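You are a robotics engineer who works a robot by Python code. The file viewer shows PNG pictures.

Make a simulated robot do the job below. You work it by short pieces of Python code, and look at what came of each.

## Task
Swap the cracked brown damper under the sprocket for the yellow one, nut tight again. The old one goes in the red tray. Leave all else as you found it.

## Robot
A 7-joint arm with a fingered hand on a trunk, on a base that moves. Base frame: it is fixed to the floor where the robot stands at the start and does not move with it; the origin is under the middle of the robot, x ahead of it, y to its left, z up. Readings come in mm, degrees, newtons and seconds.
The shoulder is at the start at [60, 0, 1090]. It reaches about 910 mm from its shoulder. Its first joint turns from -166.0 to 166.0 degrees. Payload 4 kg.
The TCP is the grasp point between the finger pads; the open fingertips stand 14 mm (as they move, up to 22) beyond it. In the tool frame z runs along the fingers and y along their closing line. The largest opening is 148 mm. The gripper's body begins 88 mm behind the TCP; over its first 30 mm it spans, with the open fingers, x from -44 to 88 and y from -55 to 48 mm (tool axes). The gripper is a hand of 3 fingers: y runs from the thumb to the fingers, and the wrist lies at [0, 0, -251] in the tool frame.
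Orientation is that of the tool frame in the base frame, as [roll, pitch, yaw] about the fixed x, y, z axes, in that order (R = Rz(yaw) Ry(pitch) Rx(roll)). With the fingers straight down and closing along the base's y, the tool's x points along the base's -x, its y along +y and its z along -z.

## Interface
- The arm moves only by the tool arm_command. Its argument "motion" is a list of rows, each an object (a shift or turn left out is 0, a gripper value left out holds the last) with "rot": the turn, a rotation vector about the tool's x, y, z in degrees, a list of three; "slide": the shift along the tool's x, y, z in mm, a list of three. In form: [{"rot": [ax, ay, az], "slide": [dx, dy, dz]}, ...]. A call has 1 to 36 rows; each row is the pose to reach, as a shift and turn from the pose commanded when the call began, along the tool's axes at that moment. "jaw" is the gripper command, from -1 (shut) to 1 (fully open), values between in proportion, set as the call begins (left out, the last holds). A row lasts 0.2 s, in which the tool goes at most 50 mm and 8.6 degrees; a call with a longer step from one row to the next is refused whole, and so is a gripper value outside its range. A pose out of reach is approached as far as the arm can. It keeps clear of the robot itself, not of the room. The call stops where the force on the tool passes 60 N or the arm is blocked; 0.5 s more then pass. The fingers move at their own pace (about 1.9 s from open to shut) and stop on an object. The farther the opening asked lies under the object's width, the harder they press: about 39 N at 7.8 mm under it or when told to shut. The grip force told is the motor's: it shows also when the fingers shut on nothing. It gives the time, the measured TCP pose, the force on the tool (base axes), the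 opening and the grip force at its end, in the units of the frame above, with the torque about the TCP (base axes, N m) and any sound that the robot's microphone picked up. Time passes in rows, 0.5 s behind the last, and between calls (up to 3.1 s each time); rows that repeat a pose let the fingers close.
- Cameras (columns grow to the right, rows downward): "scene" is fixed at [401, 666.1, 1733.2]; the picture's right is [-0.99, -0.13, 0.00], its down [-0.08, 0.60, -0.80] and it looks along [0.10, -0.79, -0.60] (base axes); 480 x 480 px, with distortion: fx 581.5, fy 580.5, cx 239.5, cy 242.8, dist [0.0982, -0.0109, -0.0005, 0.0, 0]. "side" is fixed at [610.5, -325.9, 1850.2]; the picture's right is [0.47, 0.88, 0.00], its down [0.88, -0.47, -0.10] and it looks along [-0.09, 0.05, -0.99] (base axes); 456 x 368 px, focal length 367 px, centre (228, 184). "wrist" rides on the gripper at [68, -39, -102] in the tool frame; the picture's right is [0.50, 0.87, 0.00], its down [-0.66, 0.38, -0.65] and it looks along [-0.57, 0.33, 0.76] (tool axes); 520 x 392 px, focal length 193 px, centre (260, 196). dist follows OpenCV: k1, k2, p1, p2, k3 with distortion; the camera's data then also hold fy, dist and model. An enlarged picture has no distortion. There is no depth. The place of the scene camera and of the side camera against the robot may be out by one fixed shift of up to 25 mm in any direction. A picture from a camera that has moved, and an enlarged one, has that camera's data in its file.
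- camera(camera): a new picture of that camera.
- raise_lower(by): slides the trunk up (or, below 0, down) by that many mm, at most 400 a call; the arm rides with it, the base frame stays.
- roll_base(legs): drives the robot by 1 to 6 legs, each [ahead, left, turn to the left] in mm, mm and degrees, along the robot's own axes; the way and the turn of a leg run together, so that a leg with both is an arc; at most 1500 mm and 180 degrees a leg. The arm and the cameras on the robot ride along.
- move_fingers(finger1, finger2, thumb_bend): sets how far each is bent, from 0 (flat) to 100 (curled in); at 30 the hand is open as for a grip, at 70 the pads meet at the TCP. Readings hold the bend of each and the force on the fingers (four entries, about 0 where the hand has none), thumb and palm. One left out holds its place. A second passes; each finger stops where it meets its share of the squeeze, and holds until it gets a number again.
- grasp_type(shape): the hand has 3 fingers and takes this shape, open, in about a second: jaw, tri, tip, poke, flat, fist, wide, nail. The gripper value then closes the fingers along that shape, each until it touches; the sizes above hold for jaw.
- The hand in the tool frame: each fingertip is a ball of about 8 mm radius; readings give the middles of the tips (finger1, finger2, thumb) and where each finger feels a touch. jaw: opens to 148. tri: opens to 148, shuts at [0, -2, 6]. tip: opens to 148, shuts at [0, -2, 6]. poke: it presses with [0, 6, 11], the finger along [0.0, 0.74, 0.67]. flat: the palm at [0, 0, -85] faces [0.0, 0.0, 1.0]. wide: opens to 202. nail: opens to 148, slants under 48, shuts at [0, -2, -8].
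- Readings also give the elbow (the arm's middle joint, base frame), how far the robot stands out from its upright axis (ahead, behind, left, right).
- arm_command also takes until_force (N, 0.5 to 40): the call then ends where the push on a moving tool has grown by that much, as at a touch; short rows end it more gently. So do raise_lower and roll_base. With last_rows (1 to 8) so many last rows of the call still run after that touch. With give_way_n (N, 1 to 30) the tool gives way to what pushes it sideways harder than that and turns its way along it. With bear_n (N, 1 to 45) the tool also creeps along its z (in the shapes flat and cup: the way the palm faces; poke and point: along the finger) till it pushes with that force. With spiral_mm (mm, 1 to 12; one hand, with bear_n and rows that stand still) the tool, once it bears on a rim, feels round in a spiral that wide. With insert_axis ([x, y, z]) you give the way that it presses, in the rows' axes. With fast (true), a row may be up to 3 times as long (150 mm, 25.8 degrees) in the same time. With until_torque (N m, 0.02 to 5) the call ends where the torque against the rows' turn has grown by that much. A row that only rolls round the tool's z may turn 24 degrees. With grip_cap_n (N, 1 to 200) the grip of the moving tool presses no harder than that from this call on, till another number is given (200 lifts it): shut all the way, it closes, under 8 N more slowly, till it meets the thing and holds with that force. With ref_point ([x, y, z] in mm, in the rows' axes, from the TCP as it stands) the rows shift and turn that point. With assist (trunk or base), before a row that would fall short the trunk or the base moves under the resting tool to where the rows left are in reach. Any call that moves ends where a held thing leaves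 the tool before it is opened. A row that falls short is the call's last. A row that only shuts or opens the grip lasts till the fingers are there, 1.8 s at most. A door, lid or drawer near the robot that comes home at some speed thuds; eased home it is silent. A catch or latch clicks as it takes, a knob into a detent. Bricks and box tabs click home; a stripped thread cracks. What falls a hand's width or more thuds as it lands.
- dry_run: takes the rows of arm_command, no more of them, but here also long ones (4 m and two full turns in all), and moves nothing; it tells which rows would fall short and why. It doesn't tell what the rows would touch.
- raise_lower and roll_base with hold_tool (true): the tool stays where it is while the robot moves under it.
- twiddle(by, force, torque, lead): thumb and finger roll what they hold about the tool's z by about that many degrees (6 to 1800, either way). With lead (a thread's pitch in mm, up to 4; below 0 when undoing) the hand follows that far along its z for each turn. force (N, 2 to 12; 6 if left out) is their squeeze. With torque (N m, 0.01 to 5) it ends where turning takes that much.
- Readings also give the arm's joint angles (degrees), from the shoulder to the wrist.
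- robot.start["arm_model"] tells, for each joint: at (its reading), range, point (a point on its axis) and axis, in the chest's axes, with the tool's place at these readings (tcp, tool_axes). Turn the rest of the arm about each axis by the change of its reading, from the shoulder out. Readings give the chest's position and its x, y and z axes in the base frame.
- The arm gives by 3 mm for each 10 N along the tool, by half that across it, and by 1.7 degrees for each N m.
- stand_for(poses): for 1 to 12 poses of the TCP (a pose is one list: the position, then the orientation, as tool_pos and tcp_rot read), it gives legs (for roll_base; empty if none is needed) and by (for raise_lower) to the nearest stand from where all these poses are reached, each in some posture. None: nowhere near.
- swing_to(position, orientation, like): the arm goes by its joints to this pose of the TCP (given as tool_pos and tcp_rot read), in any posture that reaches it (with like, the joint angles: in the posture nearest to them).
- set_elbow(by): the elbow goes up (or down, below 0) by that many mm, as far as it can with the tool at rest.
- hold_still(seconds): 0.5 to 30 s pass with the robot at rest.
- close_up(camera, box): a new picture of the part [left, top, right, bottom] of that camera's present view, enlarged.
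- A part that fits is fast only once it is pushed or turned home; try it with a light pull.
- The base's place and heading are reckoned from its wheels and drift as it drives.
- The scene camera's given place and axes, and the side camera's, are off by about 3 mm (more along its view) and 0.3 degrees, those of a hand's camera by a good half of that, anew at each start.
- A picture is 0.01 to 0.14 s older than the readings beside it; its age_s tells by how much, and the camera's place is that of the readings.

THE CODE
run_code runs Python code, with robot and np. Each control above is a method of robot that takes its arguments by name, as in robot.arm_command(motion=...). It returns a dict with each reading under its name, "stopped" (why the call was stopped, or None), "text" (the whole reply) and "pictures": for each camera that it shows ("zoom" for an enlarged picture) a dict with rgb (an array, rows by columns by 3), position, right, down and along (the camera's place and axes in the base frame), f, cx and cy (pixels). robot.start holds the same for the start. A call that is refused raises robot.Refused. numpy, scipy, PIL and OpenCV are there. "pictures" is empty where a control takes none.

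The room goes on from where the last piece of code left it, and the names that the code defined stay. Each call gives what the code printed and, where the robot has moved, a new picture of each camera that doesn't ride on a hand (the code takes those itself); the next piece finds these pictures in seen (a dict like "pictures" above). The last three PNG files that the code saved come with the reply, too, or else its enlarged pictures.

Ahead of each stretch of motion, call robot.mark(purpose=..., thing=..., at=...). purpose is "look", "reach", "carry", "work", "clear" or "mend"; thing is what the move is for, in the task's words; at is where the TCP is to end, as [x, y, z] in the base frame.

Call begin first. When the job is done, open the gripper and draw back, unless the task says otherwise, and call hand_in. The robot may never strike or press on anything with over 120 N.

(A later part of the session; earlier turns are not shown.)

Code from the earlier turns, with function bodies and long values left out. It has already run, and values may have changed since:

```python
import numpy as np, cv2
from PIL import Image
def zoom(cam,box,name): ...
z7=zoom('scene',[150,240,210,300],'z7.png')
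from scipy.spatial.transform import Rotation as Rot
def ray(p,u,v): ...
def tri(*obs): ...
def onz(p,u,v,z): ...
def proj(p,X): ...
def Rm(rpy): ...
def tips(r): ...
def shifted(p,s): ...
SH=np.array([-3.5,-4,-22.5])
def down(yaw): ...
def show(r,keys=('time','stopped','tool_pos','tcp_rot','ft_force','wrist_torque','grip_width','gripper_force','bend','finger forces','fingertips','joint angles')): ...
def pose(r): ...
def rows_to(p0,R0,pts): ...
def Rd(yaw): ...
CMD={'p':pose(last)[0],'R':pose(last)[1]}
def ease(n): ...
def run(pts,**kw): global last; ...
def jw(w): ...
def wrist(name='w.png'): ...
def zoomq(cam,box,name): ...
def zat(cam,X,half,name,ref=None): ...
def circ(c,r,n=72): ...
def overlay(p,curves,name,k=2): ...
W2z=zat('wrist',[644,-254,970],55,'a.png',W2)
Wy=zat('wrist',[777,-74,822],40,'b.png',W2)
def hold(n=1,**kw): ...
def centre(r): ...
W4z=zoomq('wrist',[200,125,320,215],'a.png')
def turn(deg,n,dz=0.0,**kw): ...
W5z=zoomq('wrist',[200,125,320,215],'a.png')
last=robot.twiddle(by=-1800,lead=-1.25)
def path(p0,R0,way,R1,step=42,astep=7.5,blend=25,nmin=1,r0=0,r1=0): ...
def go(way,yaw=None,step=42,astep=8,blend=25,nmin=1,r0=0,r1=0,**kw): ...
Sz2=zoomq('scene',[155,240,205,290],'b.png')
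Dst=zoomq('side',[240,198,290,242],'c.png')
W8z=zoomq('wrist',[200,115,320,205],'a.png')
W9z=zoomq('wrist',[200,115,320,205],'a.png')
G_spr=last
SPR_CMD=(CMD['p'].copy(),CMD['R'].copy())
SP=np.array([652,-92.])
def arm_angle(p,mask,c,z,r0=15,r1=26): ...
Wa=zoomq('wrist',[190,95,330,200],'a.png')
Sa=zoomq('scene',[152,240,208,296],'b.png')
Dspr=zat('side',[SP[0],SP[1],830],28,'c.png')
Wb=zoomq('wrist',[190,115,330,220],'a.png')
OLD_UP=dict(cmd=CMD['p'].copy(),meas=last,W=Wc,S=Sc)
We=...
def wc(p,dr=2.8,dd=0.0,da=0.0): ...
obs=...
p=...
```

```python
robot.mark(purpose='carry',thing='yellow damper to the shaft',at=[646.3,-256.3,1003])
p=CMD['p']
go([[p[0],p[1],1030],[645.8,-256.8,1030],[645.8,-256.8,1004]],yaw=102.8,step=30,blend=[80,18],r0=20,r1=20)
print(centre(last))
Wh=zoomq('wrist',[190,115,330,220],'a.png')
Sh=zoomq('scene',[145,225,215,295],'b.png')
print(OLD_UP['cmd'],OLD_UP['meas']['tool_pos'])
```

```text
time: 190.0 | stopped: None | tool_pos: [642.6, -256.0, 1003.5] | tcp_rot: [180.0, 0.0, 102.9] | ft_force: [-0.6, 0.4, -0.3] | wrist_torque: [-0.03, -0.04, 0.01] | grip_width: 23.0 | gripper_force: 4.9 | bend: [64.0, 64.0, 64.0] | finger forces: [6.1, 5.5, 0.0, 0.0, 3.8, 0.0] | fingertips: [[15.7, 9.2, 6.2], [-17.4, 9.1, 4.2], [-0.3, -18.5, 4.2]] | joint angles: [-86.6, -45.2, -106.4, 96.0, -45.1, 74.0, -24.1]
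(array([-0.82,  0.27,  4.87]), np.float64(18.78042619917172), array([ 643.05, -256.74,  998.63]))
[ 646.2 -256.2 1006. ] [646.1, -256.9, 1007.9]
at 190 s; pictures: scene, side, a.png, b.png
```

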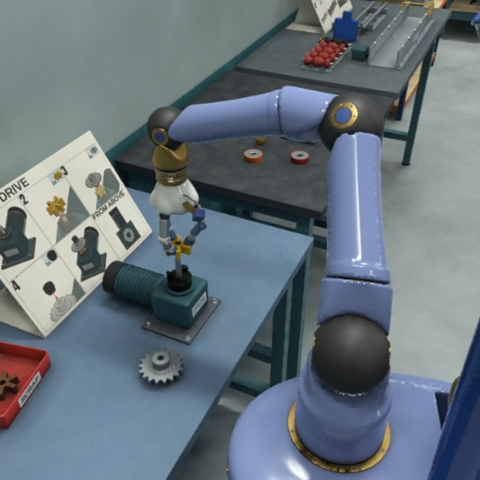

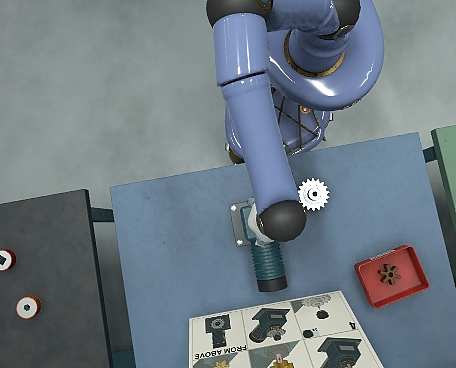

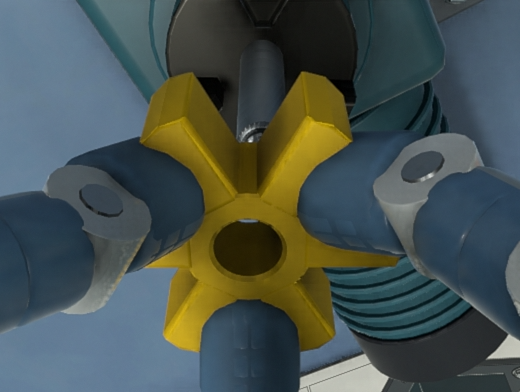

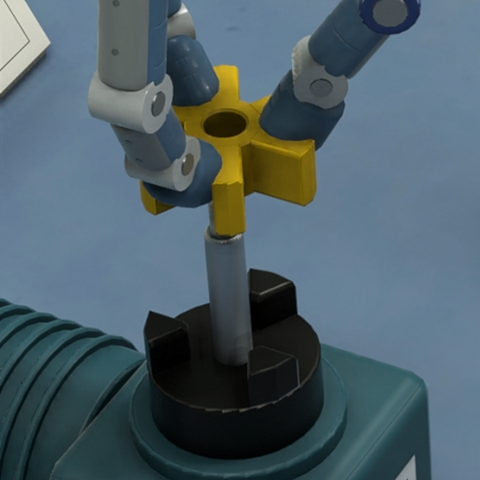

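```python
robot.mark(purpose='work',thing='yellow damper onto the shaft',at=[646.3,-256.5,934])
p=CMD['p']
go([[p[0]+3.0,p[1]-0.4,1000],[p[0]+3.0,p[1]-0.4,988]],step=4,blend=2,until_force=3)
print(centre(last))
Wi=zoomq('wrist',[190,115,330,220],'a.png')
Si=zoomq('scene',[145,225,215,295],'b.png')
```

```text
time: 191.7 | stopped: None | tool_pos: [646.3, -256.6, 989.0] | tcp_rot: [180.0, 0.0, 102.9] | ft_force: [-0.9, 0.5, -0.3] | wrist_torque: [-0.02, -0.01, 0.03] | grip_width: 22.8 | gripper_force: 4.5 | bend: [64.0, 64.0, 64.0] | finger forces: [6.6, 5.3, 0.0, 0.0, 3.5, 0.0] | fingertips: [[15.7, 9.2, 6.2], [-17.4, 9.1, 4.2], [-0.3, -18.5, 4.2]] | joint angles: [-87.8, -46.6, -107.8, 96.3, -46.5, 72.7, -23.2]
(array([-0.82,  0.27,  4.87]), np.float64(18.78042619917172), array([ 646.75, -257.34,  984.13]))
at 192 s; pictures: scene, side, a.png, b.png
```

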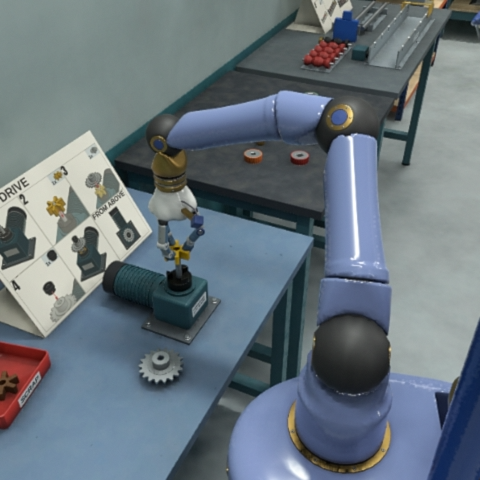

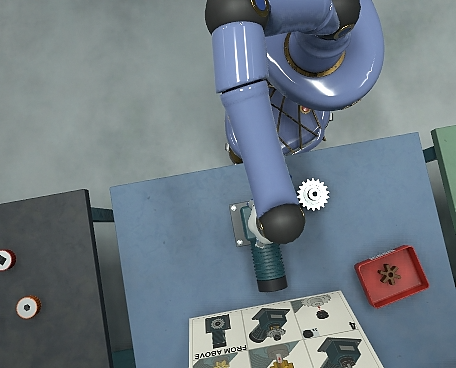

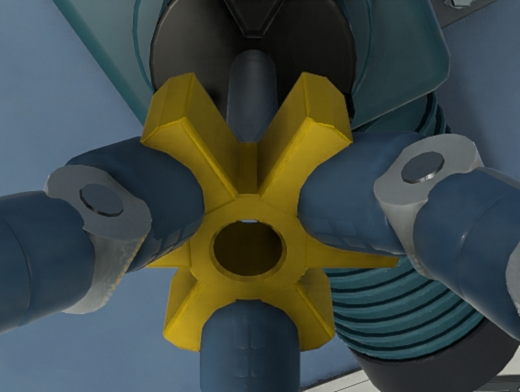

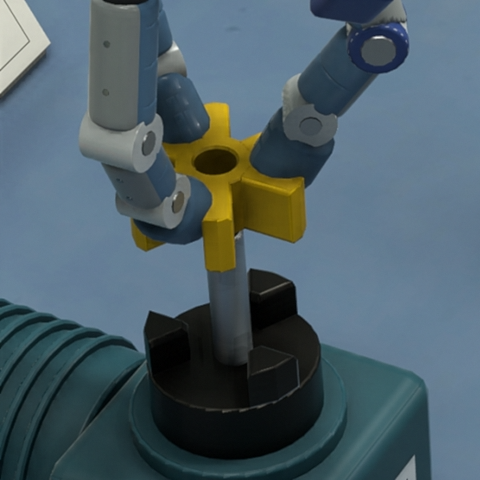

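```python
p=CMD['p']
go([[p[0]-0.7,p[1]+0.5,928]],step=5,until_force=4)
print(last['text']);print(centre(last))
Wj=zoomq('wrist',[190,115,330,220],'a.png')
Sj=zoomq('scene',[152,245,208,301],'b.png')
```

```text
time: 193.2 | stopped: stopped in row 5: the force on the tool changed by as much as was asked; the commanded pose now lies on the row's line, as far along as the tool got | tool_pos: [647.7, -257.2, 984.6] | tcp_rot: [180.0, 0.0, 102.9] | ft_force: [-0.3, -0.7, 2.2] | wrist_torque: [-0.01, 0.01, -0.01] | grip_width: 22.3 | gripper_force: 6.3 | bend: [65.0, 64.0, 64.0] | finger forces: [10.2, 7.0, 0.0, 0.1, 4.6, 0.1] | fingertips: [[15.7, 9.2, 6.2], [-17.4, 9.1, 4.2], [-0.3, -18.5, 4.2]] | joint angles: [-88.0, -47.0, -108.2, 96.8, -46.9, 72.0, -22.9]
time: 193.2
tool_pos: [647.7, -257.2, 984.6]
tcp_rot: [180.0, 0.0, 102.9]
ft_force: [-0.3, -0.7, 2.2]
wrist_torque: [-0.01, 0.01, -0.01]
grip_width: 22.3
gripper_force: 6.3
shape: tip
bend: [65.0, 64.0, 64.0]
finger forces: [10.2, 7.0, 0.0, 0.1, 4.6, 0.1]
fingertips: [[15.7, 9.2, 6.2], [-17.4, 9.1, 4.2], [-0.3, -18.5, 4.2]]
touch: [[13.9, 9.0, 11.5], [-14.2, 9.8, 8.6], [0.8, -15.4, 4.6]]
joint angles: [-88.0, -47.0, -108.2, 96.8, -46.9, 72.0, -22.9]
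elbow: [340.0, -176.6, 1311.2]
joints allow a turn about the tool's z of: [210.0, -160.0]
trunk travel left (down, up): [-524.0, 66.0]
robot x, y, heading: [255.2, 77.5, -0.5]
stands out: [443.0, 343.0, 314.0, 386.0]
chest position: [256.7, 79.0, 1089.2]
chest axes: [[1.0, -0.0071, 0.0], [0.0071, 1.0, 0.0001], [0.0, -0.0001, 1.0]]
stopped in row 5: the force on the tool changed by as much as was asked; the commanded pose now lies on the row's line, as far along as the tool got
(array([-0.82,  0.27,  4.87]), np.float64(18.78042619917172), array([ 648.15, -257.94,  979.73]))
at 193 s; pictures: scene, side, a.png, b.png
```

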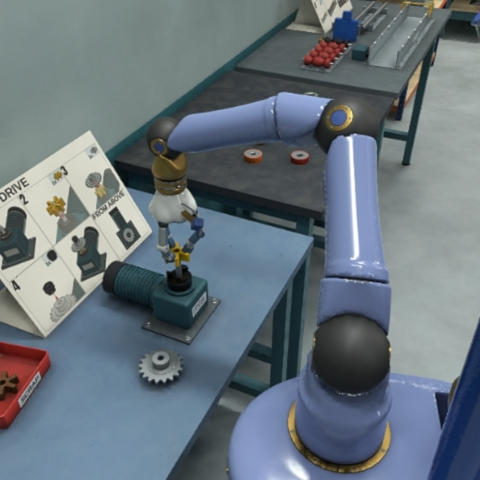

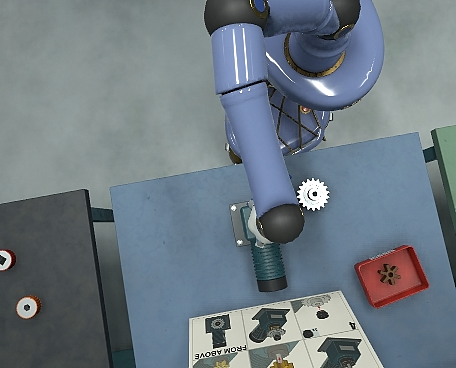

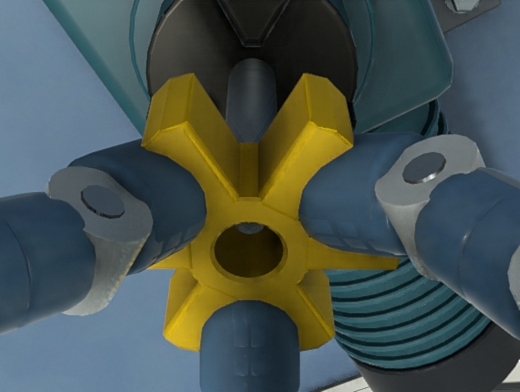

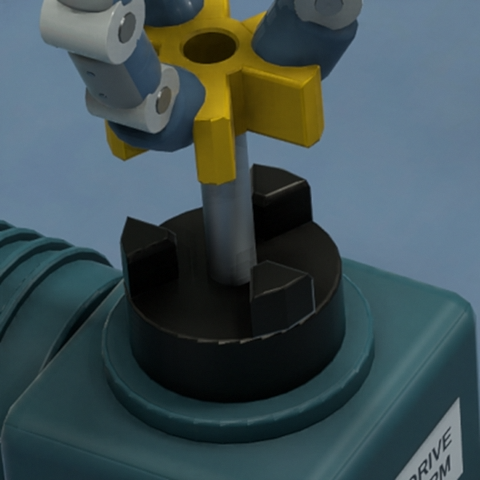

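```python
# commanded pose after a stop lies on the row's line: keep x,y of that line
CMD['p']=np.array([p[0]-0.05,p[1]+0.04,last['tool_pos'][2]]);CMD['R']=Rd(102.8)
p=CMD['p'].copy()
pts=[(p+[-1.2,0.8,0.3],CMD['R']),(p+[-2.2,1.4,0],CMD['R']),(p+[-2.2,1.4,-1],CMD['R'])]+[(p+[-2.2,1.4,-d],CMD['R']) for d in (3,6,10,15,20,25,30,35,39,43,46,49,52,54,56)]
run(pts,until_force=4)
print(last['text']);print(centre(last))
Wj=zoomq('wrist',[190,115,330,220],'a.png')
Sj=zoomq('scene',[152,245,208,301],'b.png')
```

```text
time: 197.1 | stopped: stopped in row 17: the force on the tool changed by as much as was asked; the commanded pose now lies on the row's line, as far along as the tool got | tool_pos: [645.9, -255.1, 934.5] | tcp_rot: [180.0, 0.0, 102.9] | ft_force: [0.6, -0.7, 1.8] | wrist_torque: [0.01, 0.02, -0.04] | grip_width: 22.6 | gripper_force: 6.6 | bend: [64.0, 64.0, 64.0] | finger forces: [10.8, 7.7, 0.1, 0.0, 4.6, 0.0] | fingertips: [[15.0, 10.0, 6.0], [-16.6, 10.1, 5.1], [-0.3, -18.5, 4.2]] | joint angles: [-89.2, -50.3, -111.9, 100.4, -51.1, 66.4, -20.1]
time: 197.1
tool_pos: [645.9, -255.1, 934.5]
tcp_rot: [180.0, 0.0, 102.9]
ft_force: [0.6, -0.7, 1.8]
wrist_torque: [0.01, 0.02, -0.04]
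grip_width: 22.6
gripper_force: 6.6
shape: tip
bend: [64.0, 64.0, 64.0]
finger forces: [10.8, 7.7, 0.1, 0.0, 4.6, 0.0]
fingertips: [[15.0, 10.0, 6.0], [-16.6, 10.1, 5.1], [-0.3, -18.5, 4.2]]
touch: [[14.1, 9.5, 10.5], [-14.6, 9.8, 10.5], [0.1, -14.3, 4.4]]
joint angles: [-89.2, -50.3, -111.9, 100.4, -51.1, 66.4, -20.1]
elbow: [344.3, -187.2, 1292.2]
joints allow a turn about the tool's z of: [210.0, -160.0]
trunk travel left (down, up): [-524.0, 66.0]
robot x, y, heading: [255.2, 77.4, -0.5]
stands out: [441.0, 343.0, 314.0, 384.0]
chest position: [256.7, 79.0, 1089.2]
chest axes: [[1.0, -0.0071, 0.0], [0.0071, 1.0, 0.0], [0.0, 0.0, 1.0]]
stopped in row 17: the force on the tool changed by as much as was asked; the commanded pose now lies on the row's line, as far along as the tool got
(array([-0.83,  0.14,  5.1 ]), np.float64(18.64966640864454), array([ 646.22, -255.88,  929.4 ]))
at 197 s; pictures: scene, side, a.png, b.png
```

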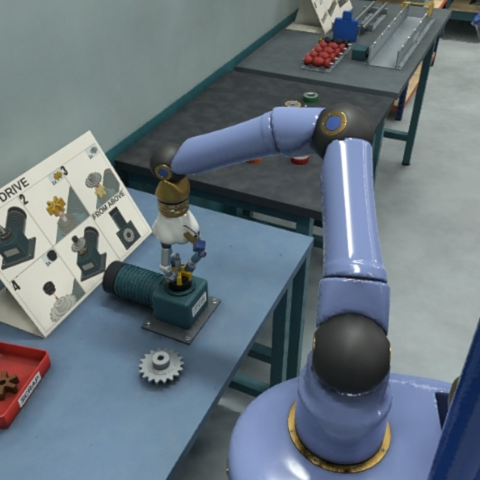

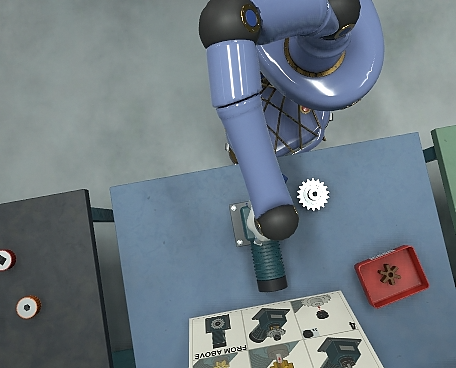

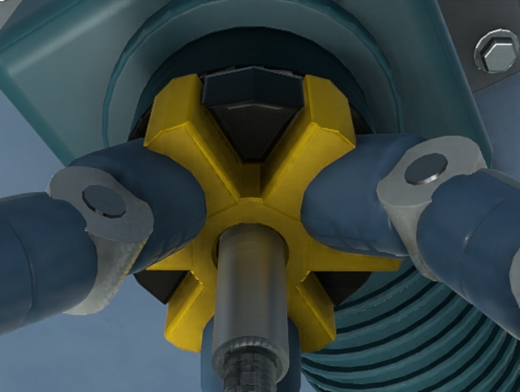

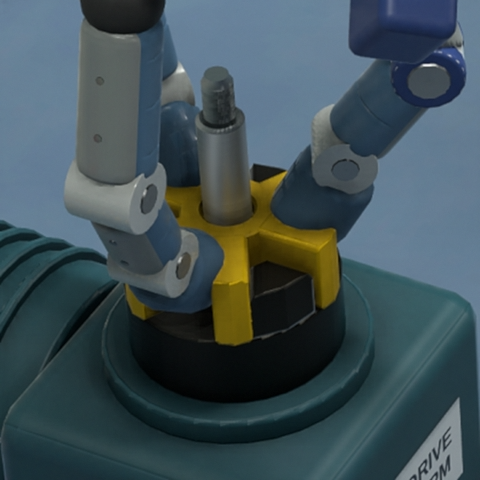

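```python
YEL=dict(cmd=np.array([p[0]-2.2,p[1]+1.4,934.5]),meas=last)
CMD['p']=YEL['cmd'].copy();CMD['R']=Rd(102.8)
robot.mark(purpose='clear',thing='yellow damper',at=list(CMD['p']))
hold(1,jaw=jw(52))
robot.mark(purpose='reach',thing='sprocket',at=[652.7,-90.5,846])
p=CMD['p']
go([[p[0],p[1],1025],[653,-90.5,1015],[653,-90.5,845.5]],yaw=107.2,blend=[26,70],r0=40,r1=20)
Dy2=zoomq('side',[243,202,283,238],'c.png')
Wk=zoomq('wrist',[200,115,320,205],'a.png')
Sk=zat('scene',[SP[0],SP[1],840],35,'b.png')
def tooth_angle(p,c_uv,z):
    g=p['rgb'].astype(int).min(2);q=shifted(p,SH);c=onz(q,*c_uv,z)
    th=np.radians(np.arange(0,360,0.25));best=[]
    uv=proj(q,c+np.stack([41*np.cos(th),41*np.sin(th),0*th],1))
    val=cv2.remap(g.astype(np.float32),uv[:,0].astype(np.float32)[None],uv[:,1].astype(np.float32)[None],cv2.INTER_LINEAR)[0]>190
    return c,np.degrees(np.angle((val*np.exp(18j*th)).sum()))/18%20
print(tooth_angle(Dst,(218.5,191),947),tooth_angle(Dspr,(231.5,177.5),830))
```

```text
time: 198.7 | stopped: None | tool_pos: [645.9, -255.2, 934.2] | tcp_rot: [180.0, 0.0, 102.9] | ft_force: [-0.5, 0.0, -0.6] | wrist_torque: [0.0, -0.01, 0.0] | grip_width: 53.4 | gripper_force: 0.1 | bend: [56.0, 56.0, 56.0] | finger forces: [0.0, 0.0, 0.0, 0.0, 0.0, 0.0] | fingertips: [[30.4, 16.8, 6.2], [-30.3, 17.3, 5.8], [-0.5, -33.8, 6.4]] | joint angles: [-89.2, -50.3, -111.9, 100.5, -51.2, 66.4, -20.0]
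time: 201.8 | stopped: None | tool_pos: [651.2, -89.7, 844.8] | tcp_rot: [-179.9, -0.1, 107.5] | ft_force: [-0.7, -0.4, -0.4] | wrist_torque: [0.03, -0.02, -0.04] | grip_width: 53.4 | gripper_force: 0.0 | bend: [56.0, 56.0, 56.0] | finger forces: [0.1, 0.1, 0.1, 0.1, 0.0, 0.1] | fingertips: [[30.4, 16.8, 6.2], [-30.3, 17.3, 5.8], [-0.5, -33.8, 6.4]] | joint angles: [-104.9, -47.1, -120.3, 123.8, -60.2, 46.8, 6.6]
(array([ 645.12, -253.21,  947.  ]), np.float64(12.715637013010168)) (array([650.6 , -89.99, 830.  ]), np.float64(11.57705985276889))
at 202 s; pictures: scene, side, c.png, a.png, b.png
```

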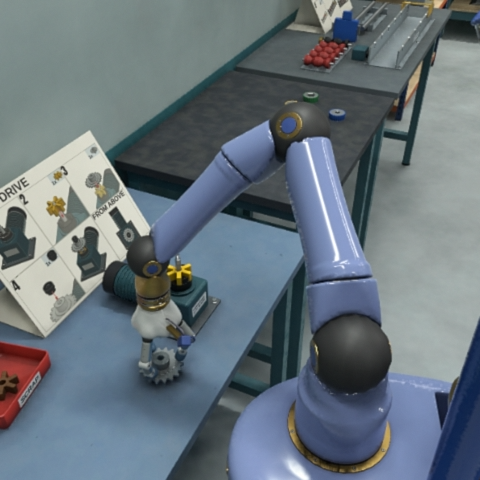

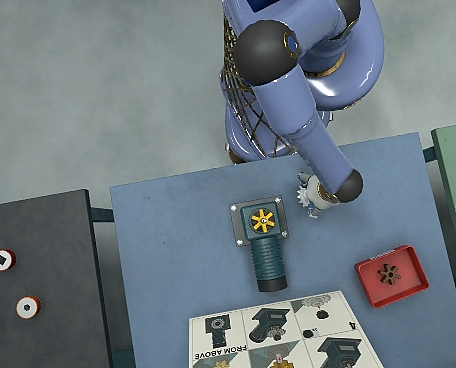

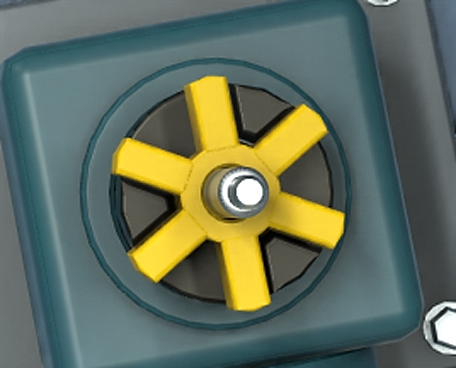

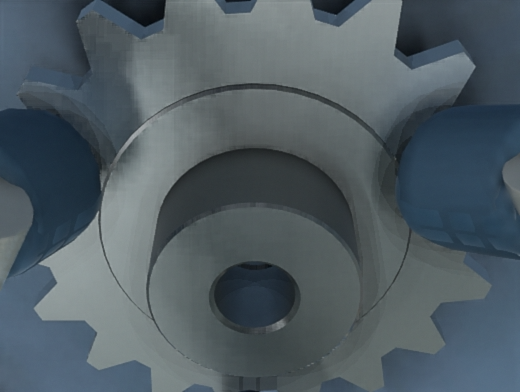

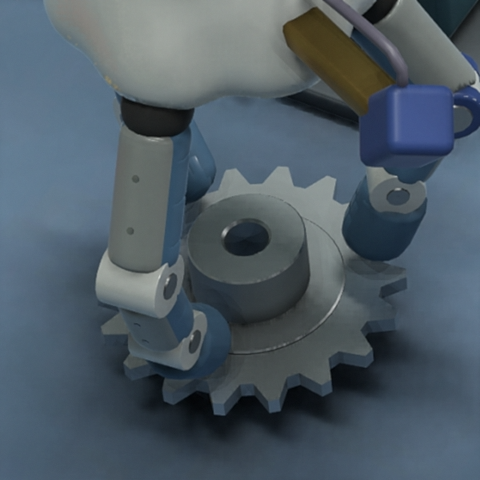

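```python
run([(CMD['p']+[1.0,-0.6,0.6],CMD['R'])]*7,jaw=-1,grip_cap_n=10)
print(centre(last))
ff=last['finger forces']
if 28<last['grip_width']<34 and min(ff[0],ff[1],ff[4])>3:
    robot.mark(purpose='carry',thing='sprocket to the shaft',at=[646.3,-256.5,1012])
    p=CMD['p']
    go([[p[0],p[1],1050],[646.6,-257.0,1050],[646.6,-257.0,1012]],yaw=108.2,step=30,blend=[70,18],r0=20,r1=20)
    print(centre(last))
    Wl=zoomq('wrist',[200,115,320,205],'a.png')
    Sl=zoomq('scene',[150,230,210,300],'b.png')
```

```text
time: 203.7 | stopped: None | tool_pos: [652.6, -91.2, 845.4] | tcp_rot: [-179.9, -0.1, 107.5] | ft_force: [0.0, -0.8, -0.4] | wrist_torque: [-0.04, 0.0, 0.0] | grip_width: 30.8 | gripper_force: 7.0 | bend: [62.0, 63.0, 61.0] | finger forces: [6.3, 5.7, 0.1, 0.0, 6.2, 0.1] | fingertips: [[19.7, 12.5, 6.5], [-17.8, 10.9, 4.9], [-0.1, -23.2, 6.0]] | joint angles: [-105.0, -47.2, -120.2, 123.4, -60.1, 47.0, 6.5]
(array([ 1.48, -0.74,  5.8 ]), np.float64(22.519659959019023), array([651.44, -90.  , 839.6 ]))
time: 207.9 | stopped: None | tool_pos: [644.5, -256.3, 1009.9] | tcp_rot: [179.9, 0.3, 108.4] | ft_force: [0.5, 0.3, -3.0] | wrist_torque: [0.03, -0.01, -0.03] | grip_width: 30.5 | gripper_force: 10.1 | bend: [62.0, 63.0, 62.0] | finger forces: [8.0, 7.5, 0.0, 0.1, 9.1, 0.0] | fingertips: [[20.7, 10.5, 6.3], [-17.4, 10.0, 4.4], [-0.1, -23.2, 6.0]] | joint angles: [-86.1, -46.5, -104.0, 95.3, -46.6, 76.0, -28.5]
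(array([ 1.8 , -1.1 ,  5.57]), np.float64(22.17836253244623), array([ 642.9 , -254.97, 1004.32]))
at 208 s; pictures: scene, side, a.png, b.png
```

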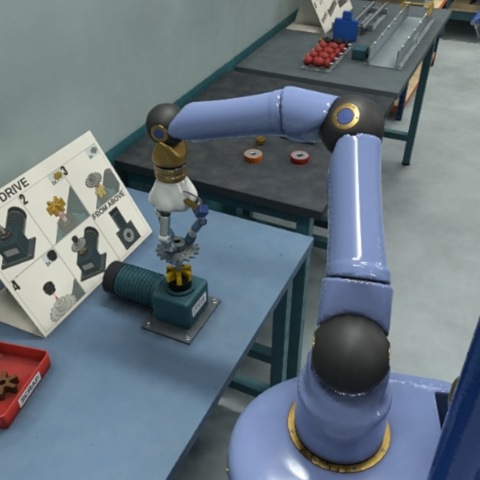

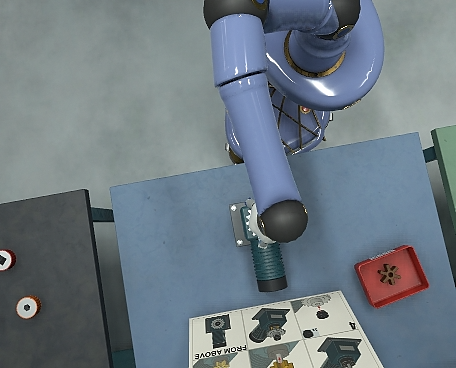

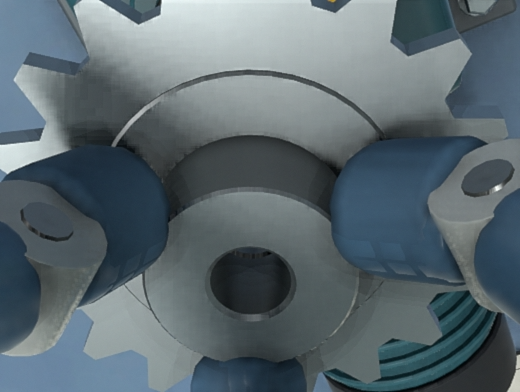

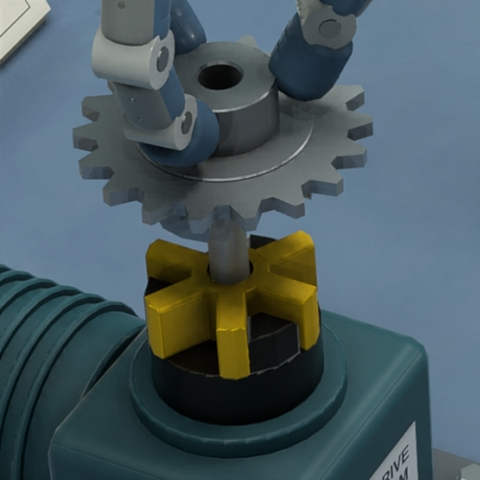

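```python
def sc(p,u,v,z): return onz(shifted(p,SH),u,v,z)
print('axis',sc(Sa,216,119,975.5),sc(Sa,227,257,933),sc(Sl,230,271,933),sc(Sz2,216,176,963),sc(z7,215.5,85.5,983))
for z in (1008.5,1009.5,1010.5): print('bore',z,sc(Sl,220,76.5,z))
print('wrist: bore in tool frame')
for W,u,v,r in ((W9z,249,284,G_spr),(Wl,251,283,last)):
    pp,RR=pose(r);o,d=ray(wc(W),u,v);o=RR.T@(o-pp);d=RR.T@d;print(o+d*(0.3-o[2])/d[2])
print(CMD['p'],SPR_CMD[0],G_spr['tool_pos'],YEL['cmd'],YEL['meas']['tool_pos'])
```

```text
axis [ 643.43 -253.97  975.5 ] [ 643.38 -253.56  933.  ] [ 643.5  -255.06  933.  ] [ 643.75 -254.93  963.  ] [ 643.52 -254.97  983.  ]
bore 1008.5 [ 641.37 -253.71 1008.5 ]
bore 1009.5 [ 641.02 -252.4  1009.5 ]
bore 1010.5 [ 640.67 -251.1  1010.5 ]
wrist: bore in tool frame
[ 2.4  -0.23  0.3 ]
[ 2.21 -0.45  0.3 ]
[ 646.6 -257.  1012. ] [ 647.1 -256.5  963.7] [647.4, -257.2, 963.2] [ 646.55 -255.76  934.5 ] [645.9, -255.1, 934.5]
at 208 s; pictures: none, as the robot has not moved
```

```python
robot.mark(purpose='work',thing='sprocket onto the shaft and into the damper',at=[647.2,-257,963.5])
R=CMD['R'];q=np.array([648.3,-257.5])
zs=[1010,1007,1004,1001,998,995,992,989,986,982,978,975,972,969,966,963,961,959]
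run([(np.r_[q,z],R) for z in zs],until_force=5)
print(last['text']);print(centre(last))
Wm=zoomq('wrist',[200,115,320,205],'a.png')
Sm=zoomq('scene',[155,240,205,290],'b.png')
```

```text
time: 211.9 | stopped: stopped in row 18: the force on the tool changed by as much as was asked; the commanded pose now lies on the row's line, as far along as the tool got | tool_pos: [647.8, -256.6, 965.8] | tcp_rot: [180.0, 0.2, 108.5] | ft_force: [-0.5, 1.1, -2.6] | wrist_torque: [0.01, 0.03, -0.03] | grip_width: 31.1 | gripper_force: 9.6 | bend: [62.0, 64.0, 61.0] | finger forces: [8.3, 7.4, 0.0, 0.1, 9.9, 0.0] | fingertips: [[20.7, 10.5, 6.3], [-17.4, 10.0, 4.4], [-0.1, -23.2, 6.0]] | joint angles: [-87.8, -49.7, -107.6, 98.2, -50.4, 71.1, -26.1]
time: 211.9
tool_pos: [647.8, -256.6, 965.8]
tcp_rot: [180.0, 0.2, 108.5]
ft_force: [-0.5, 1.1, -2.6]
wrist_torque: [0.01, 0.03, -0.03]
grip_width: 31.1
gripper_force: 9.6
shape: tip
bend: [62.0, 64.0, 61.0]
finger forces: [8.3, 7.4, 0.0, 0.1, 9.9, 0.0]
fingertips: [[20.7, 10.5, 6.3], [-17.4, 10.0, 4.4], [-0.1, -23.2, 6.0]]
touch: [[15.3, 7.7, 5.8], [-14.2, 6.9, 4.5], [0.3, -18.0, 5.8]]
joint angles: [-87.8, -49.7, -107.6, 98.2, -50.4, 71.1, -26.1]
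elbow: [338.3, -190.0, 1297.6]
joints allow a turn about the tool's z of: [220.0, -160.0]
trunk travel left (down, up): [-524.0, 66.0]
robot x, y, heading: [255.2, 77.5, -0.5]
stands out: [446.0, 343.0, 314.0, 385.0]
chest position: [256.8, 78.9, 1089.2]
chest axes: [[1.0, -0.0071, 0.0], [0.0071, 1.0, 0.0001], [0.0, -0.0001, 1.0]]
stopped in row 18: the force on the tool changed by as much as was asked; the commanded pose now lies on the row's line, as far along as the tool got
(array([ 1.8 , -1.1 ,  5.57]), np.float64(22.17836253244623), array([ 646.19, -255.26,  960.23]))
at 212 s; pictures: scene, side, a.png, b.png
```

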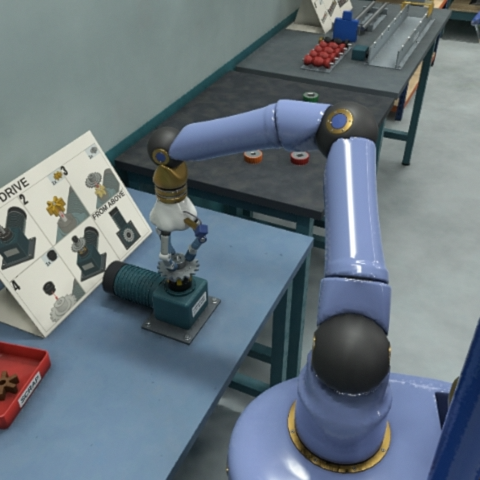

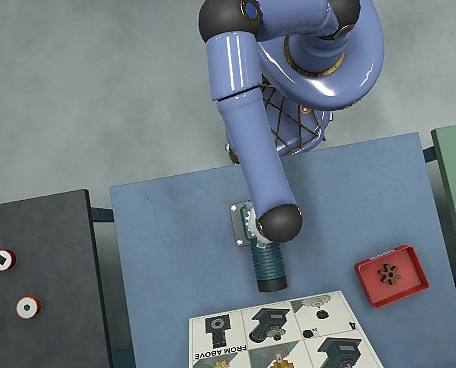

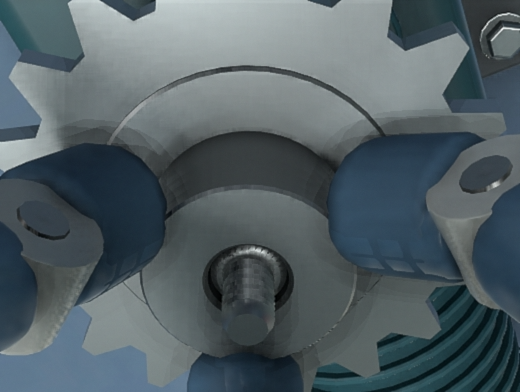

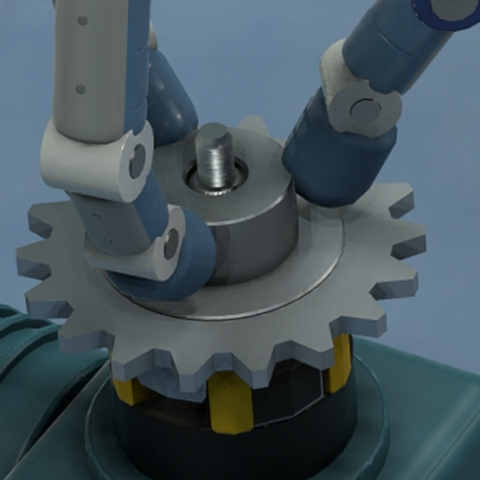

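```python
CMD['p']=np.array([648.3,-257.5,965.3]);CMD['R']=Rd(108.2)
p=CMD['p']
for tgt,yaw in (([470,450,1080],250),([560,330,1080],240),([600,200,1080],230)):
    pts=path(p,CMD['R'],[[p[0],p[1],1080],[720,80,1080],tgt],Rd(yaw),48,8,[50,200],1,40,0)
    print(tgt,len(pts),robot.dry_run(motion=rows_to(p,CMD['R'],pts))['text'])
AM=robot.start['arm_model']
def fk(q,r):
    """joint points and tool pose in the base frame for joint angles q, chest as in reading r"""
    R=np.eye(3);t=np.zeros(3);P=[]
    for a,a0,pt,ax in zip(q,AM['at'],AM['point'],AM['axis']):
        pt=np.array(pt);P.append(R@pt+t)
        Q=Rot.from_rotvec(np.array(ax)/np.linalg.norm(ax)*np.radians(a-a0)).as_matrix()
        t=t+R@(pt-Q@pt);R=R@Q
    C=np.array(r['chest axes']).T;c=np.array(r['chest position'])
    return np.array(P)@C.T+c,C@(R@np.array(AM['tcp'])+t)+c,C@R@np.array(AM['tool_axes']).T
print(fk(last['joint angles'],last))
```

```text
[470, 450, 1080] 26 every row is in reach
fingertips at the last pose, as now bent (base frame): [[449.0, 435.0, 1073.0], [463.0, 471.0, 1073.0], [488.0, 443.0, 1073.0]]
[560, 330, 1080] 24 every row is in reach
fingertips at the last pose, as now bent (base frame): [[537.0, 319.0, 1073.0], [557.0, 351.0, 1074.0], [577.0, 319.0, 1073.0]]
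[600, 200, 1080] 23 every row is in reach
fingertips at the last pose, as now bent (base frame): [[576.0, 192.0, 1073.0], [601.0, 221.0, 1074.0], [615.0, 186.0, 1073.0]]
(array([[ 316.9 ,   78.49,  927.5 ],
       [ 316.91,   78.46, 1089.4 ],
       [ 313.4 ,    1.46, 1154.65],
       [ 339.67, -186.82, 1298.65],
       [ 440.46, -228.78, 1287.64],
       [ 646.89, -256.84, 1217.13],
       [ 647.09, -257.16, 1147.13]]), array([ 647.65, -258.04,  966.43]), array([[-0.32,  0.95,  0.  ],
       [ 0.95,  0.32, -0.  ],
       [-0.01,  0.  , -1.  ]]))
at 212 s; pictures: scene, side
```

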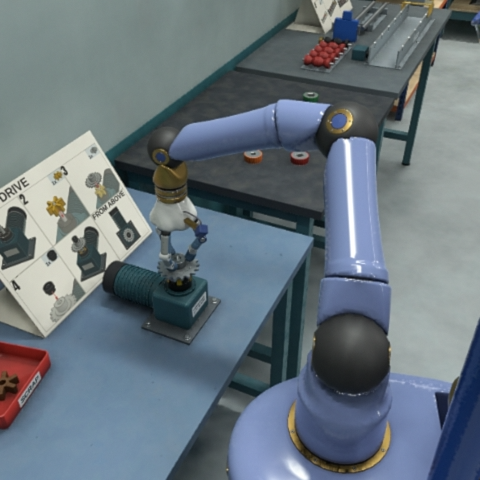

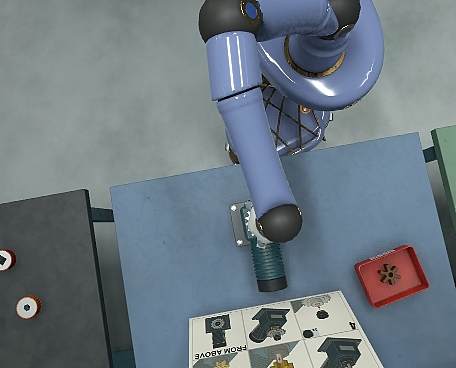

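```python
robot.mark(purpose='clear',thing='sprocket',at=list(CMD['p']))
hold(1,jaw=jw(52))
robot.mark(purpose='mend',thing='nut that fell to the floor: find it',at=[480,420,1080])
p=CMD['p']
go([[p[0],p[1],1080],[720,80,1080],[480,420,1080]],yaw=240,step=48,blend=[50,200],r0=40,jaw=1)
print(last['text'])
WF=wrist()
Image.fromarray(WF['rgb']).resize((1040,784),Image.BICUBIC).save('w.png')
Sseat=zoomq('scene',[155,240,205,290],'b.png')
```

```text
time: 213.2 | stopped: None | tool_pos: [647.8, -256.7, 965.6] | tcp_rot: [179.9, 0.3, 108.5] | ft_force: [-0.1, 0.3, -0.8] | wrist_torque: [-0.01, -0.02, 0.0] | grip_width: 52.0 | gripper_force: 0.0 | bend: [56.0, 56.0, 56.0] | finger forces: [0.1, 0.1, 0.1, 0.0, 0.1, 0.1] | fingertips: [[29.2, 16.5, 5.9], [-29.3, 16.2, 4.6], [0.0, -34.8, 5.6]] | joint angles: [-87.7, -49.7, -107.6, 98.3, -50.4, 71.0, -26.1]
time: 219.1 | stopped: None | tool_pos: [476.5, 419.1, 1075.5] | tcp_rot: [-179.8, -0.1, -119.7] | ft_force: [-0.1, 0.4, -0.4] | wrist_torque: [0.03, -0.01, 0.01] | grip_width: 147.1 | gripper_force: 0.0 | bend: [30.0, 30.0, 30.0] | finger forces: [0.0, 0.0, 0.1, 0.1, 0.0, 0.0] | fingertips: [[71.3, 40.9, 5.7], [-70.5, 41.3, 6.1], [-0.5, -82.3, 5.6]] | joint angles: [-127.4, 11.9, -69.6, 108.6, 11.8, 67.8, -97.0]
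time: 219.1
tool_pos: [476.5, 419.1, 1075.5]
tcp_rot: [-179.8, -0.1, -119.7]
ft_force: [-0.1, 0.4, -0.4]
wrist_torque: [0.03, -0.01, 0.01]
grip_width: 147.1
gripper_force: 0.0
shape: tip
bend: [30.0, 30.0, 30.0]
finger forces: [0.0, 0.0, 0.1, 0.1, 0.0, 0.0]
fingertips: [[71.3, 40.9, 5.7], [-70.5, 41.3, 6.1], [-0.5, -82.3, 5.6]]
joint angles: [-127.4, 11.9, -69.6, 108.6, 11.8, 67.8, -97.0]
elbow: [297.6, 166.2, 1414.4]
joints allow a turn about the tool's z of: [30.0, -80.0]
trunk travel left (down, up): [-524.0, 66.0]
robot x, y, heading: [255.2, 77.5, -0.5]
stands out: [301.0, 343.0, 432.0, 302.0]
chest position: [256.8, 78.9, 1089.2]
chest axes: [[1.0, -0.0071, -0.0001], [0.0071, 1.0, 0.0001], [0.0001, -0.0001, 1.0]]
at 219 s; pictures: scene, side, w.png, b.png
```

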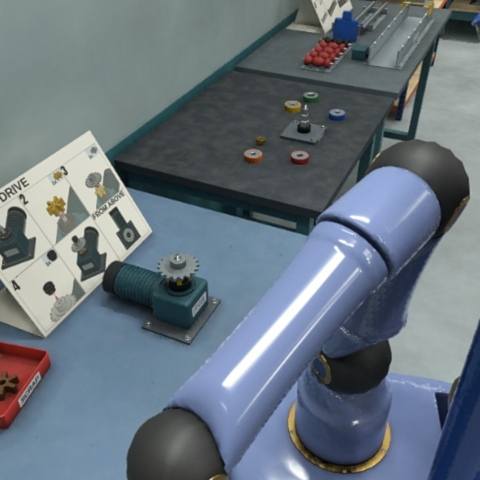

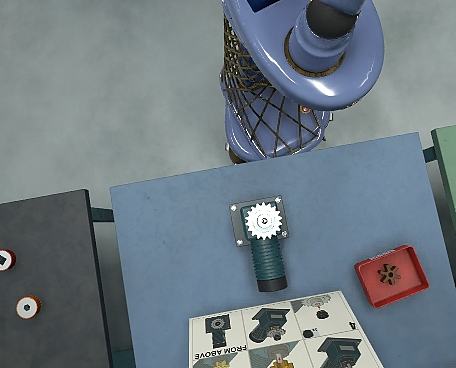

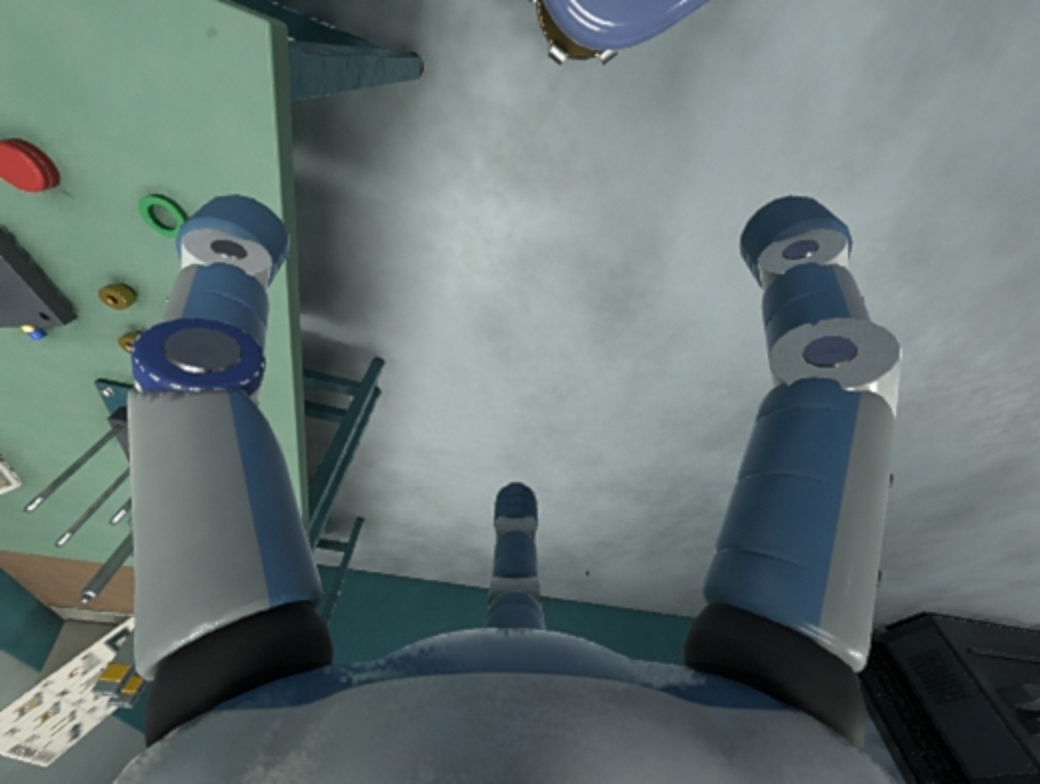

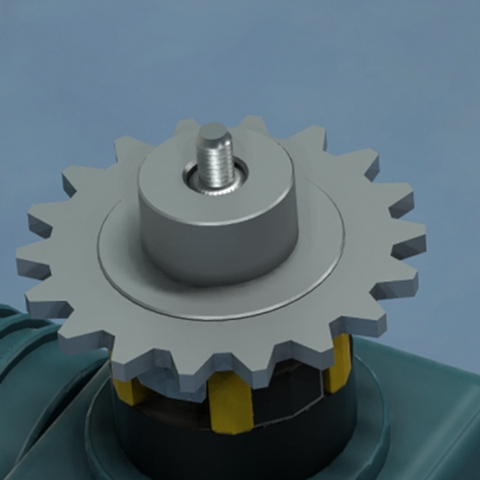

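```python
Z1=zoomq('wrist',[270,268,318,304],'a.png')
print(onz(WF,293.2,285.8,12))
Z2=zoomq('wrist',[150,200,370,320],'b.png')
Z3=zoomq('wrist',[130,0,390,196],'c.png')
```

```text
[  21.45 2908.33   12.  ]
at 219 s; pictures: a.png, b.png, c.png
```

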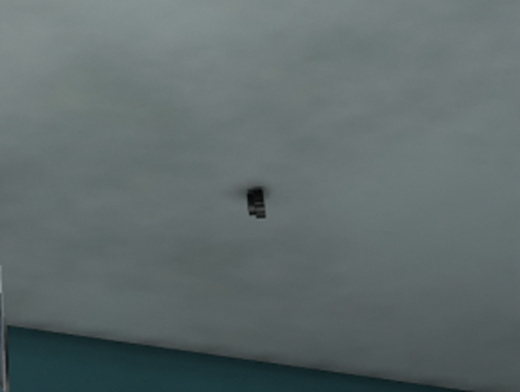

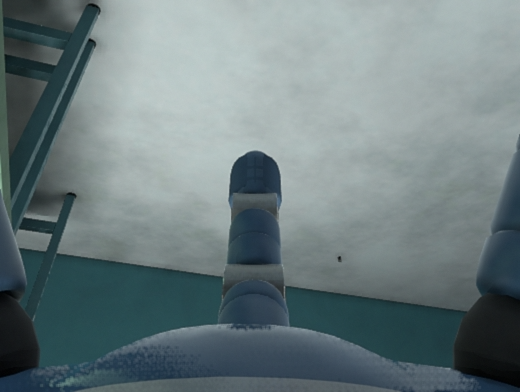

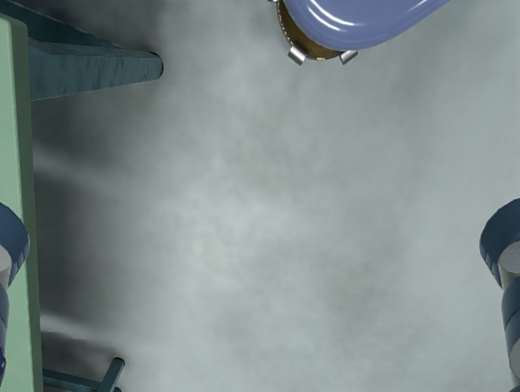

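```python
print('nut',onz(Z1,256,202,16),onz(Z1,256,188,0))
for n,(u,v) in dict(wall1=(170,284),wall2=(250,296),wall3=(350,308),leg1=(211,33),leg2=(190,179),leg3=(180,259),blk1=(462,306),blk2=(438,313),blk3=(519,314)).items(): print(n,onz(WF,u,v,0))
for u,v in [(137,12),(142,150),(148,260)]: print('green edge',onz(WF,u,v,806))
Z4=zoomq('wrist',[400,280,520,370],'a.png')
Z5=zoomq('wrist',[370,0,520,300],'b.png')
Z6=zoomq('wrist',[285,279,302,292],'c.png')
```

```text
nut [  14.5  2922.21   16.  ] [  12.71 2919.66    0.  ]
wall1 [1655.96 2898.43    0.  ]
wall2 [ 605.09 3265.76    0.  ]
wall3 [-986.33 3706.64    0.  ]
leg1 [707.72 350.52   0.  ]
leg2 [ 997.93 1187.54    0.  ]
leg3 [1362.81 2288.51    0.  ]
blk1 [-2718.2   3605.27     0.  ]
blk2 [-2525.73  3910.16     0.  ]
blk3 [-3915.55  3941.17     0.  ]
green edge [650.01 322.03 806.  ]
green edge [725.85 533.59 806.  ]
green edge [872.64 963.02 806.  ]
at 219 s; pictures: a.png, b.png, c.png
```

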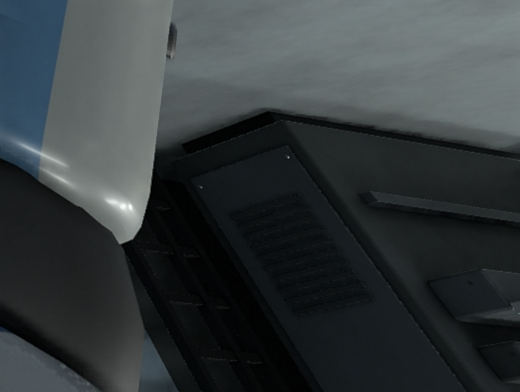

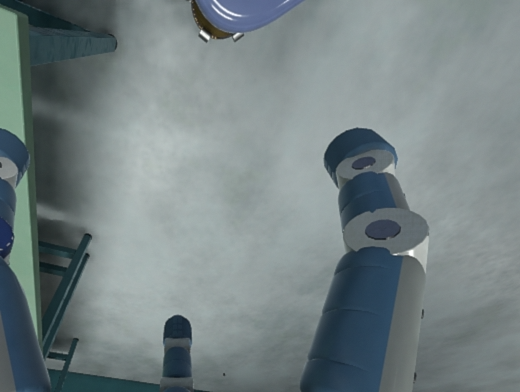

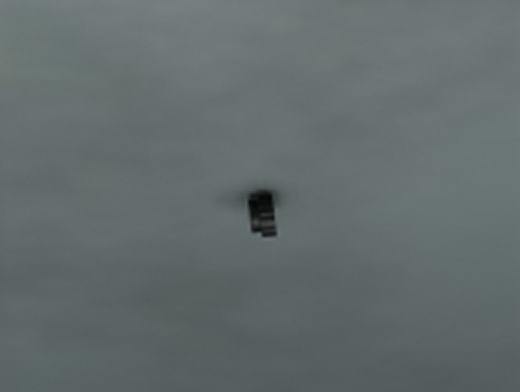

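```python
HOME=np.array(last['robot x, y, heading'])
HOME_S=robot.camera(camera='scene')['pictures']['scene'];HOME_D=robot.camera(camera='side')['pictures']['side']
def legs_to(xy,n=2):
    x,y,h=last['robot x, y, heading'];d=np.array(xy)-[x,y];c,s=np.cos(np.radians(h)),np.sin(np.radians(h))
    return [[float((c*d[0]+s*d[1])/n),float((-s*d[0]+c*d[1])/n),0]]*n
L=legs_to([-316,2470]);print(L)
robot.mark(purpose='mend',thing='nut on the floor: drive to it',at=[-95,2812,1075])
last=robot.roll_base(legs=L);print(last['text'])
CMD['p'],CMD['R']=pose(last)
WF2=wrist()
Image.fromarray(WF2['rgb']).resize((1040,784),Image.BICUBIC).save('w.png')
print(proj(WF2,[14,2920,16]))
ZN=zat('wrist',[14,2920,16],25,'a.png',WF2)
```

```text
[[-296.02824331705716, 1193.7121519271795, 0], [-296.02824331705716, 1193.7121519271795, 0]]
time: 238.2
tool_pos: [-1.7, 2798.9, 1075.6]
tcp_rot: [-179.8, -0.1, -123.9]
ft_force: [-0.8, 0.2, 0.2]
wrist_torque: [0.0, -0.02, -0.04]
grip_width: 147.1
gripper_force: 0.1
shape: tip
bend: [30.0, 30.0, 30.0]
finger forces: [0.1, 0.0, 0.1, 0.0, 0.1, 0.0]
fingertips: [[71.3, 40.9, 5.7], [-70.5, 41.3, 6.1], [-0.5, -82.3, 5.6]]
joint angles: [-127.4, 11.7, -69.6, 108.6, 11.7, 67.8, -96.9]
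elbow: [-202.3, 2557.8, 1416.2]
trunk travel left (down, up): [-524.0, 66.0]
robot x, y, heading: [-247.0, 2478.1, -4.6]
stands out: [301.0, 348.0, 433.0, 325.0]
chest position: [-246.1, 2478.2, 1089.2]
chest axes: [[0.9968, -0.0804, 0.0004], [0.0804, 0.9968, -0.0005], [-0.0004, 0.0006, 1.0]]
[258.84  80.85]
at 238 s; pictures: scene, side, w.png, a.png
```

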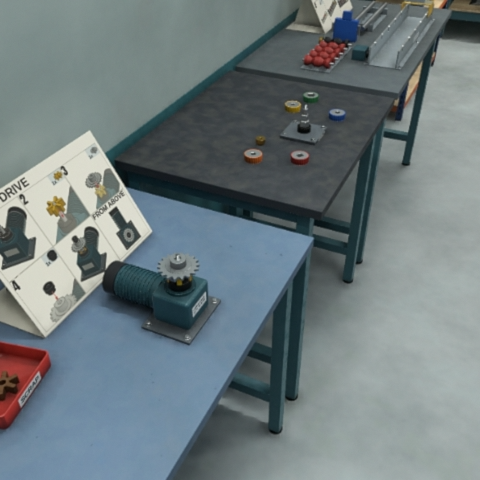

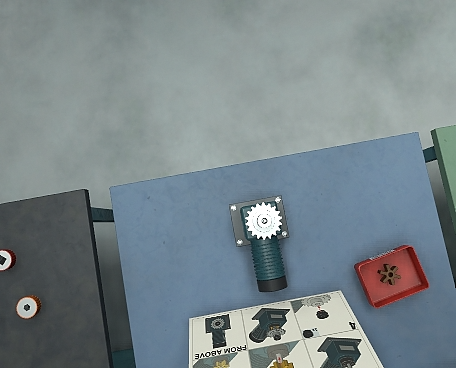

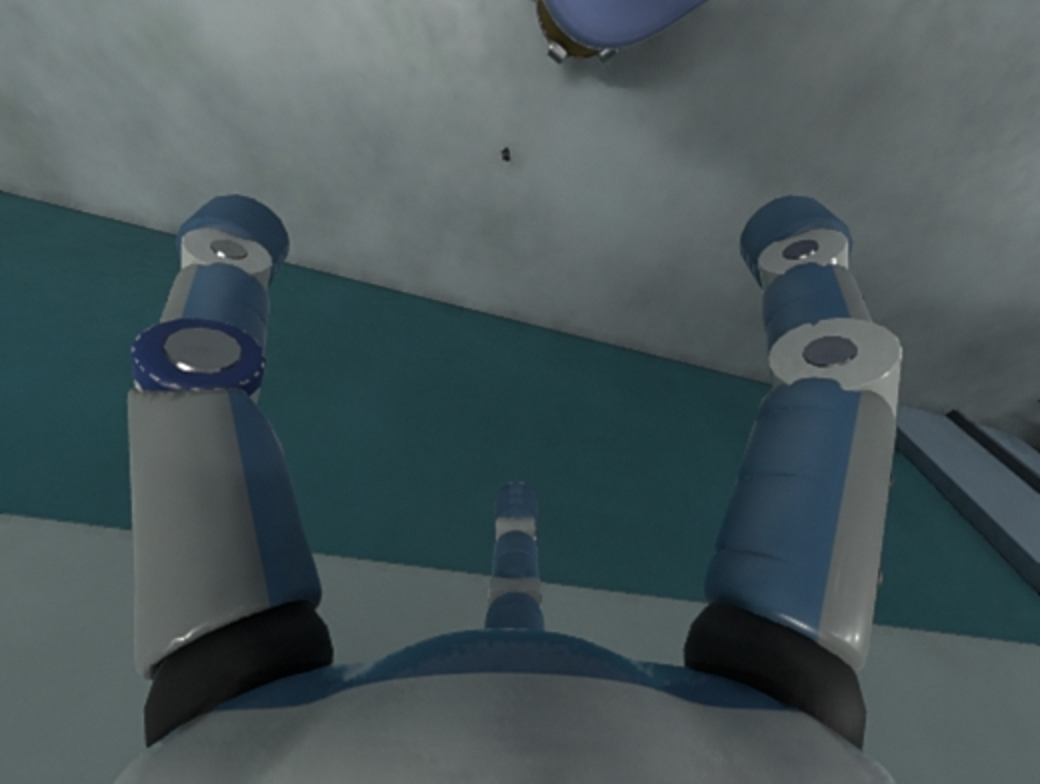

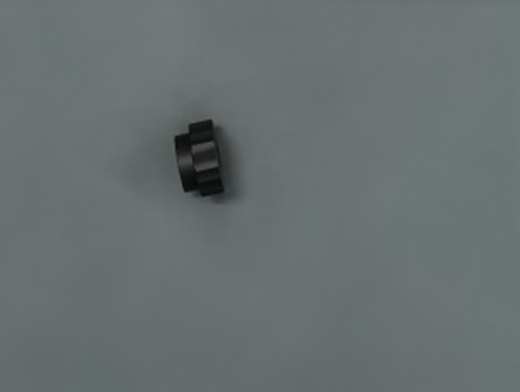

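```python
Zc=wc(ZN)
hc=onz(Zc,207,158,16);a=onz(Zc,201,121,16);b=onz(Zc,213,194,16);col=onz(Zc,181,164,16)
print(hc,np.linalg.norm(a-b),np.degrees(np.arctan2(*(b-a)[[1,0]])),col-hc)
print('wall',onz(WF2,0,95,0),onz(WF2,260,157,0),onz(WF2,385,191,0))
print(robot.stand_for(poses=[[hc[0],hc[1],20,180,0,95],[hc[0]+50,hc[1],30,180,0,95],[hc[0],hc[1],150,180,0,95]])['text'])
print(np.linalg.norm(hc[:2]-np.array(last['robot x, y, heading'][:2])))
```

```text
[  36.71 2901.74   16.  ] 31.92602351655235 95.70017774160358 [13.24  1.69  0.  ]
wall [1459.85 2892.95    0.  ] [  39.33 3377.8     0.  ] [-921.99 3743.73    0.  ]
legs: [[75.0, 75.0, 0.0]]
by: -500.0
509.86540336941357
at 238 s; pictures: scene, side
```

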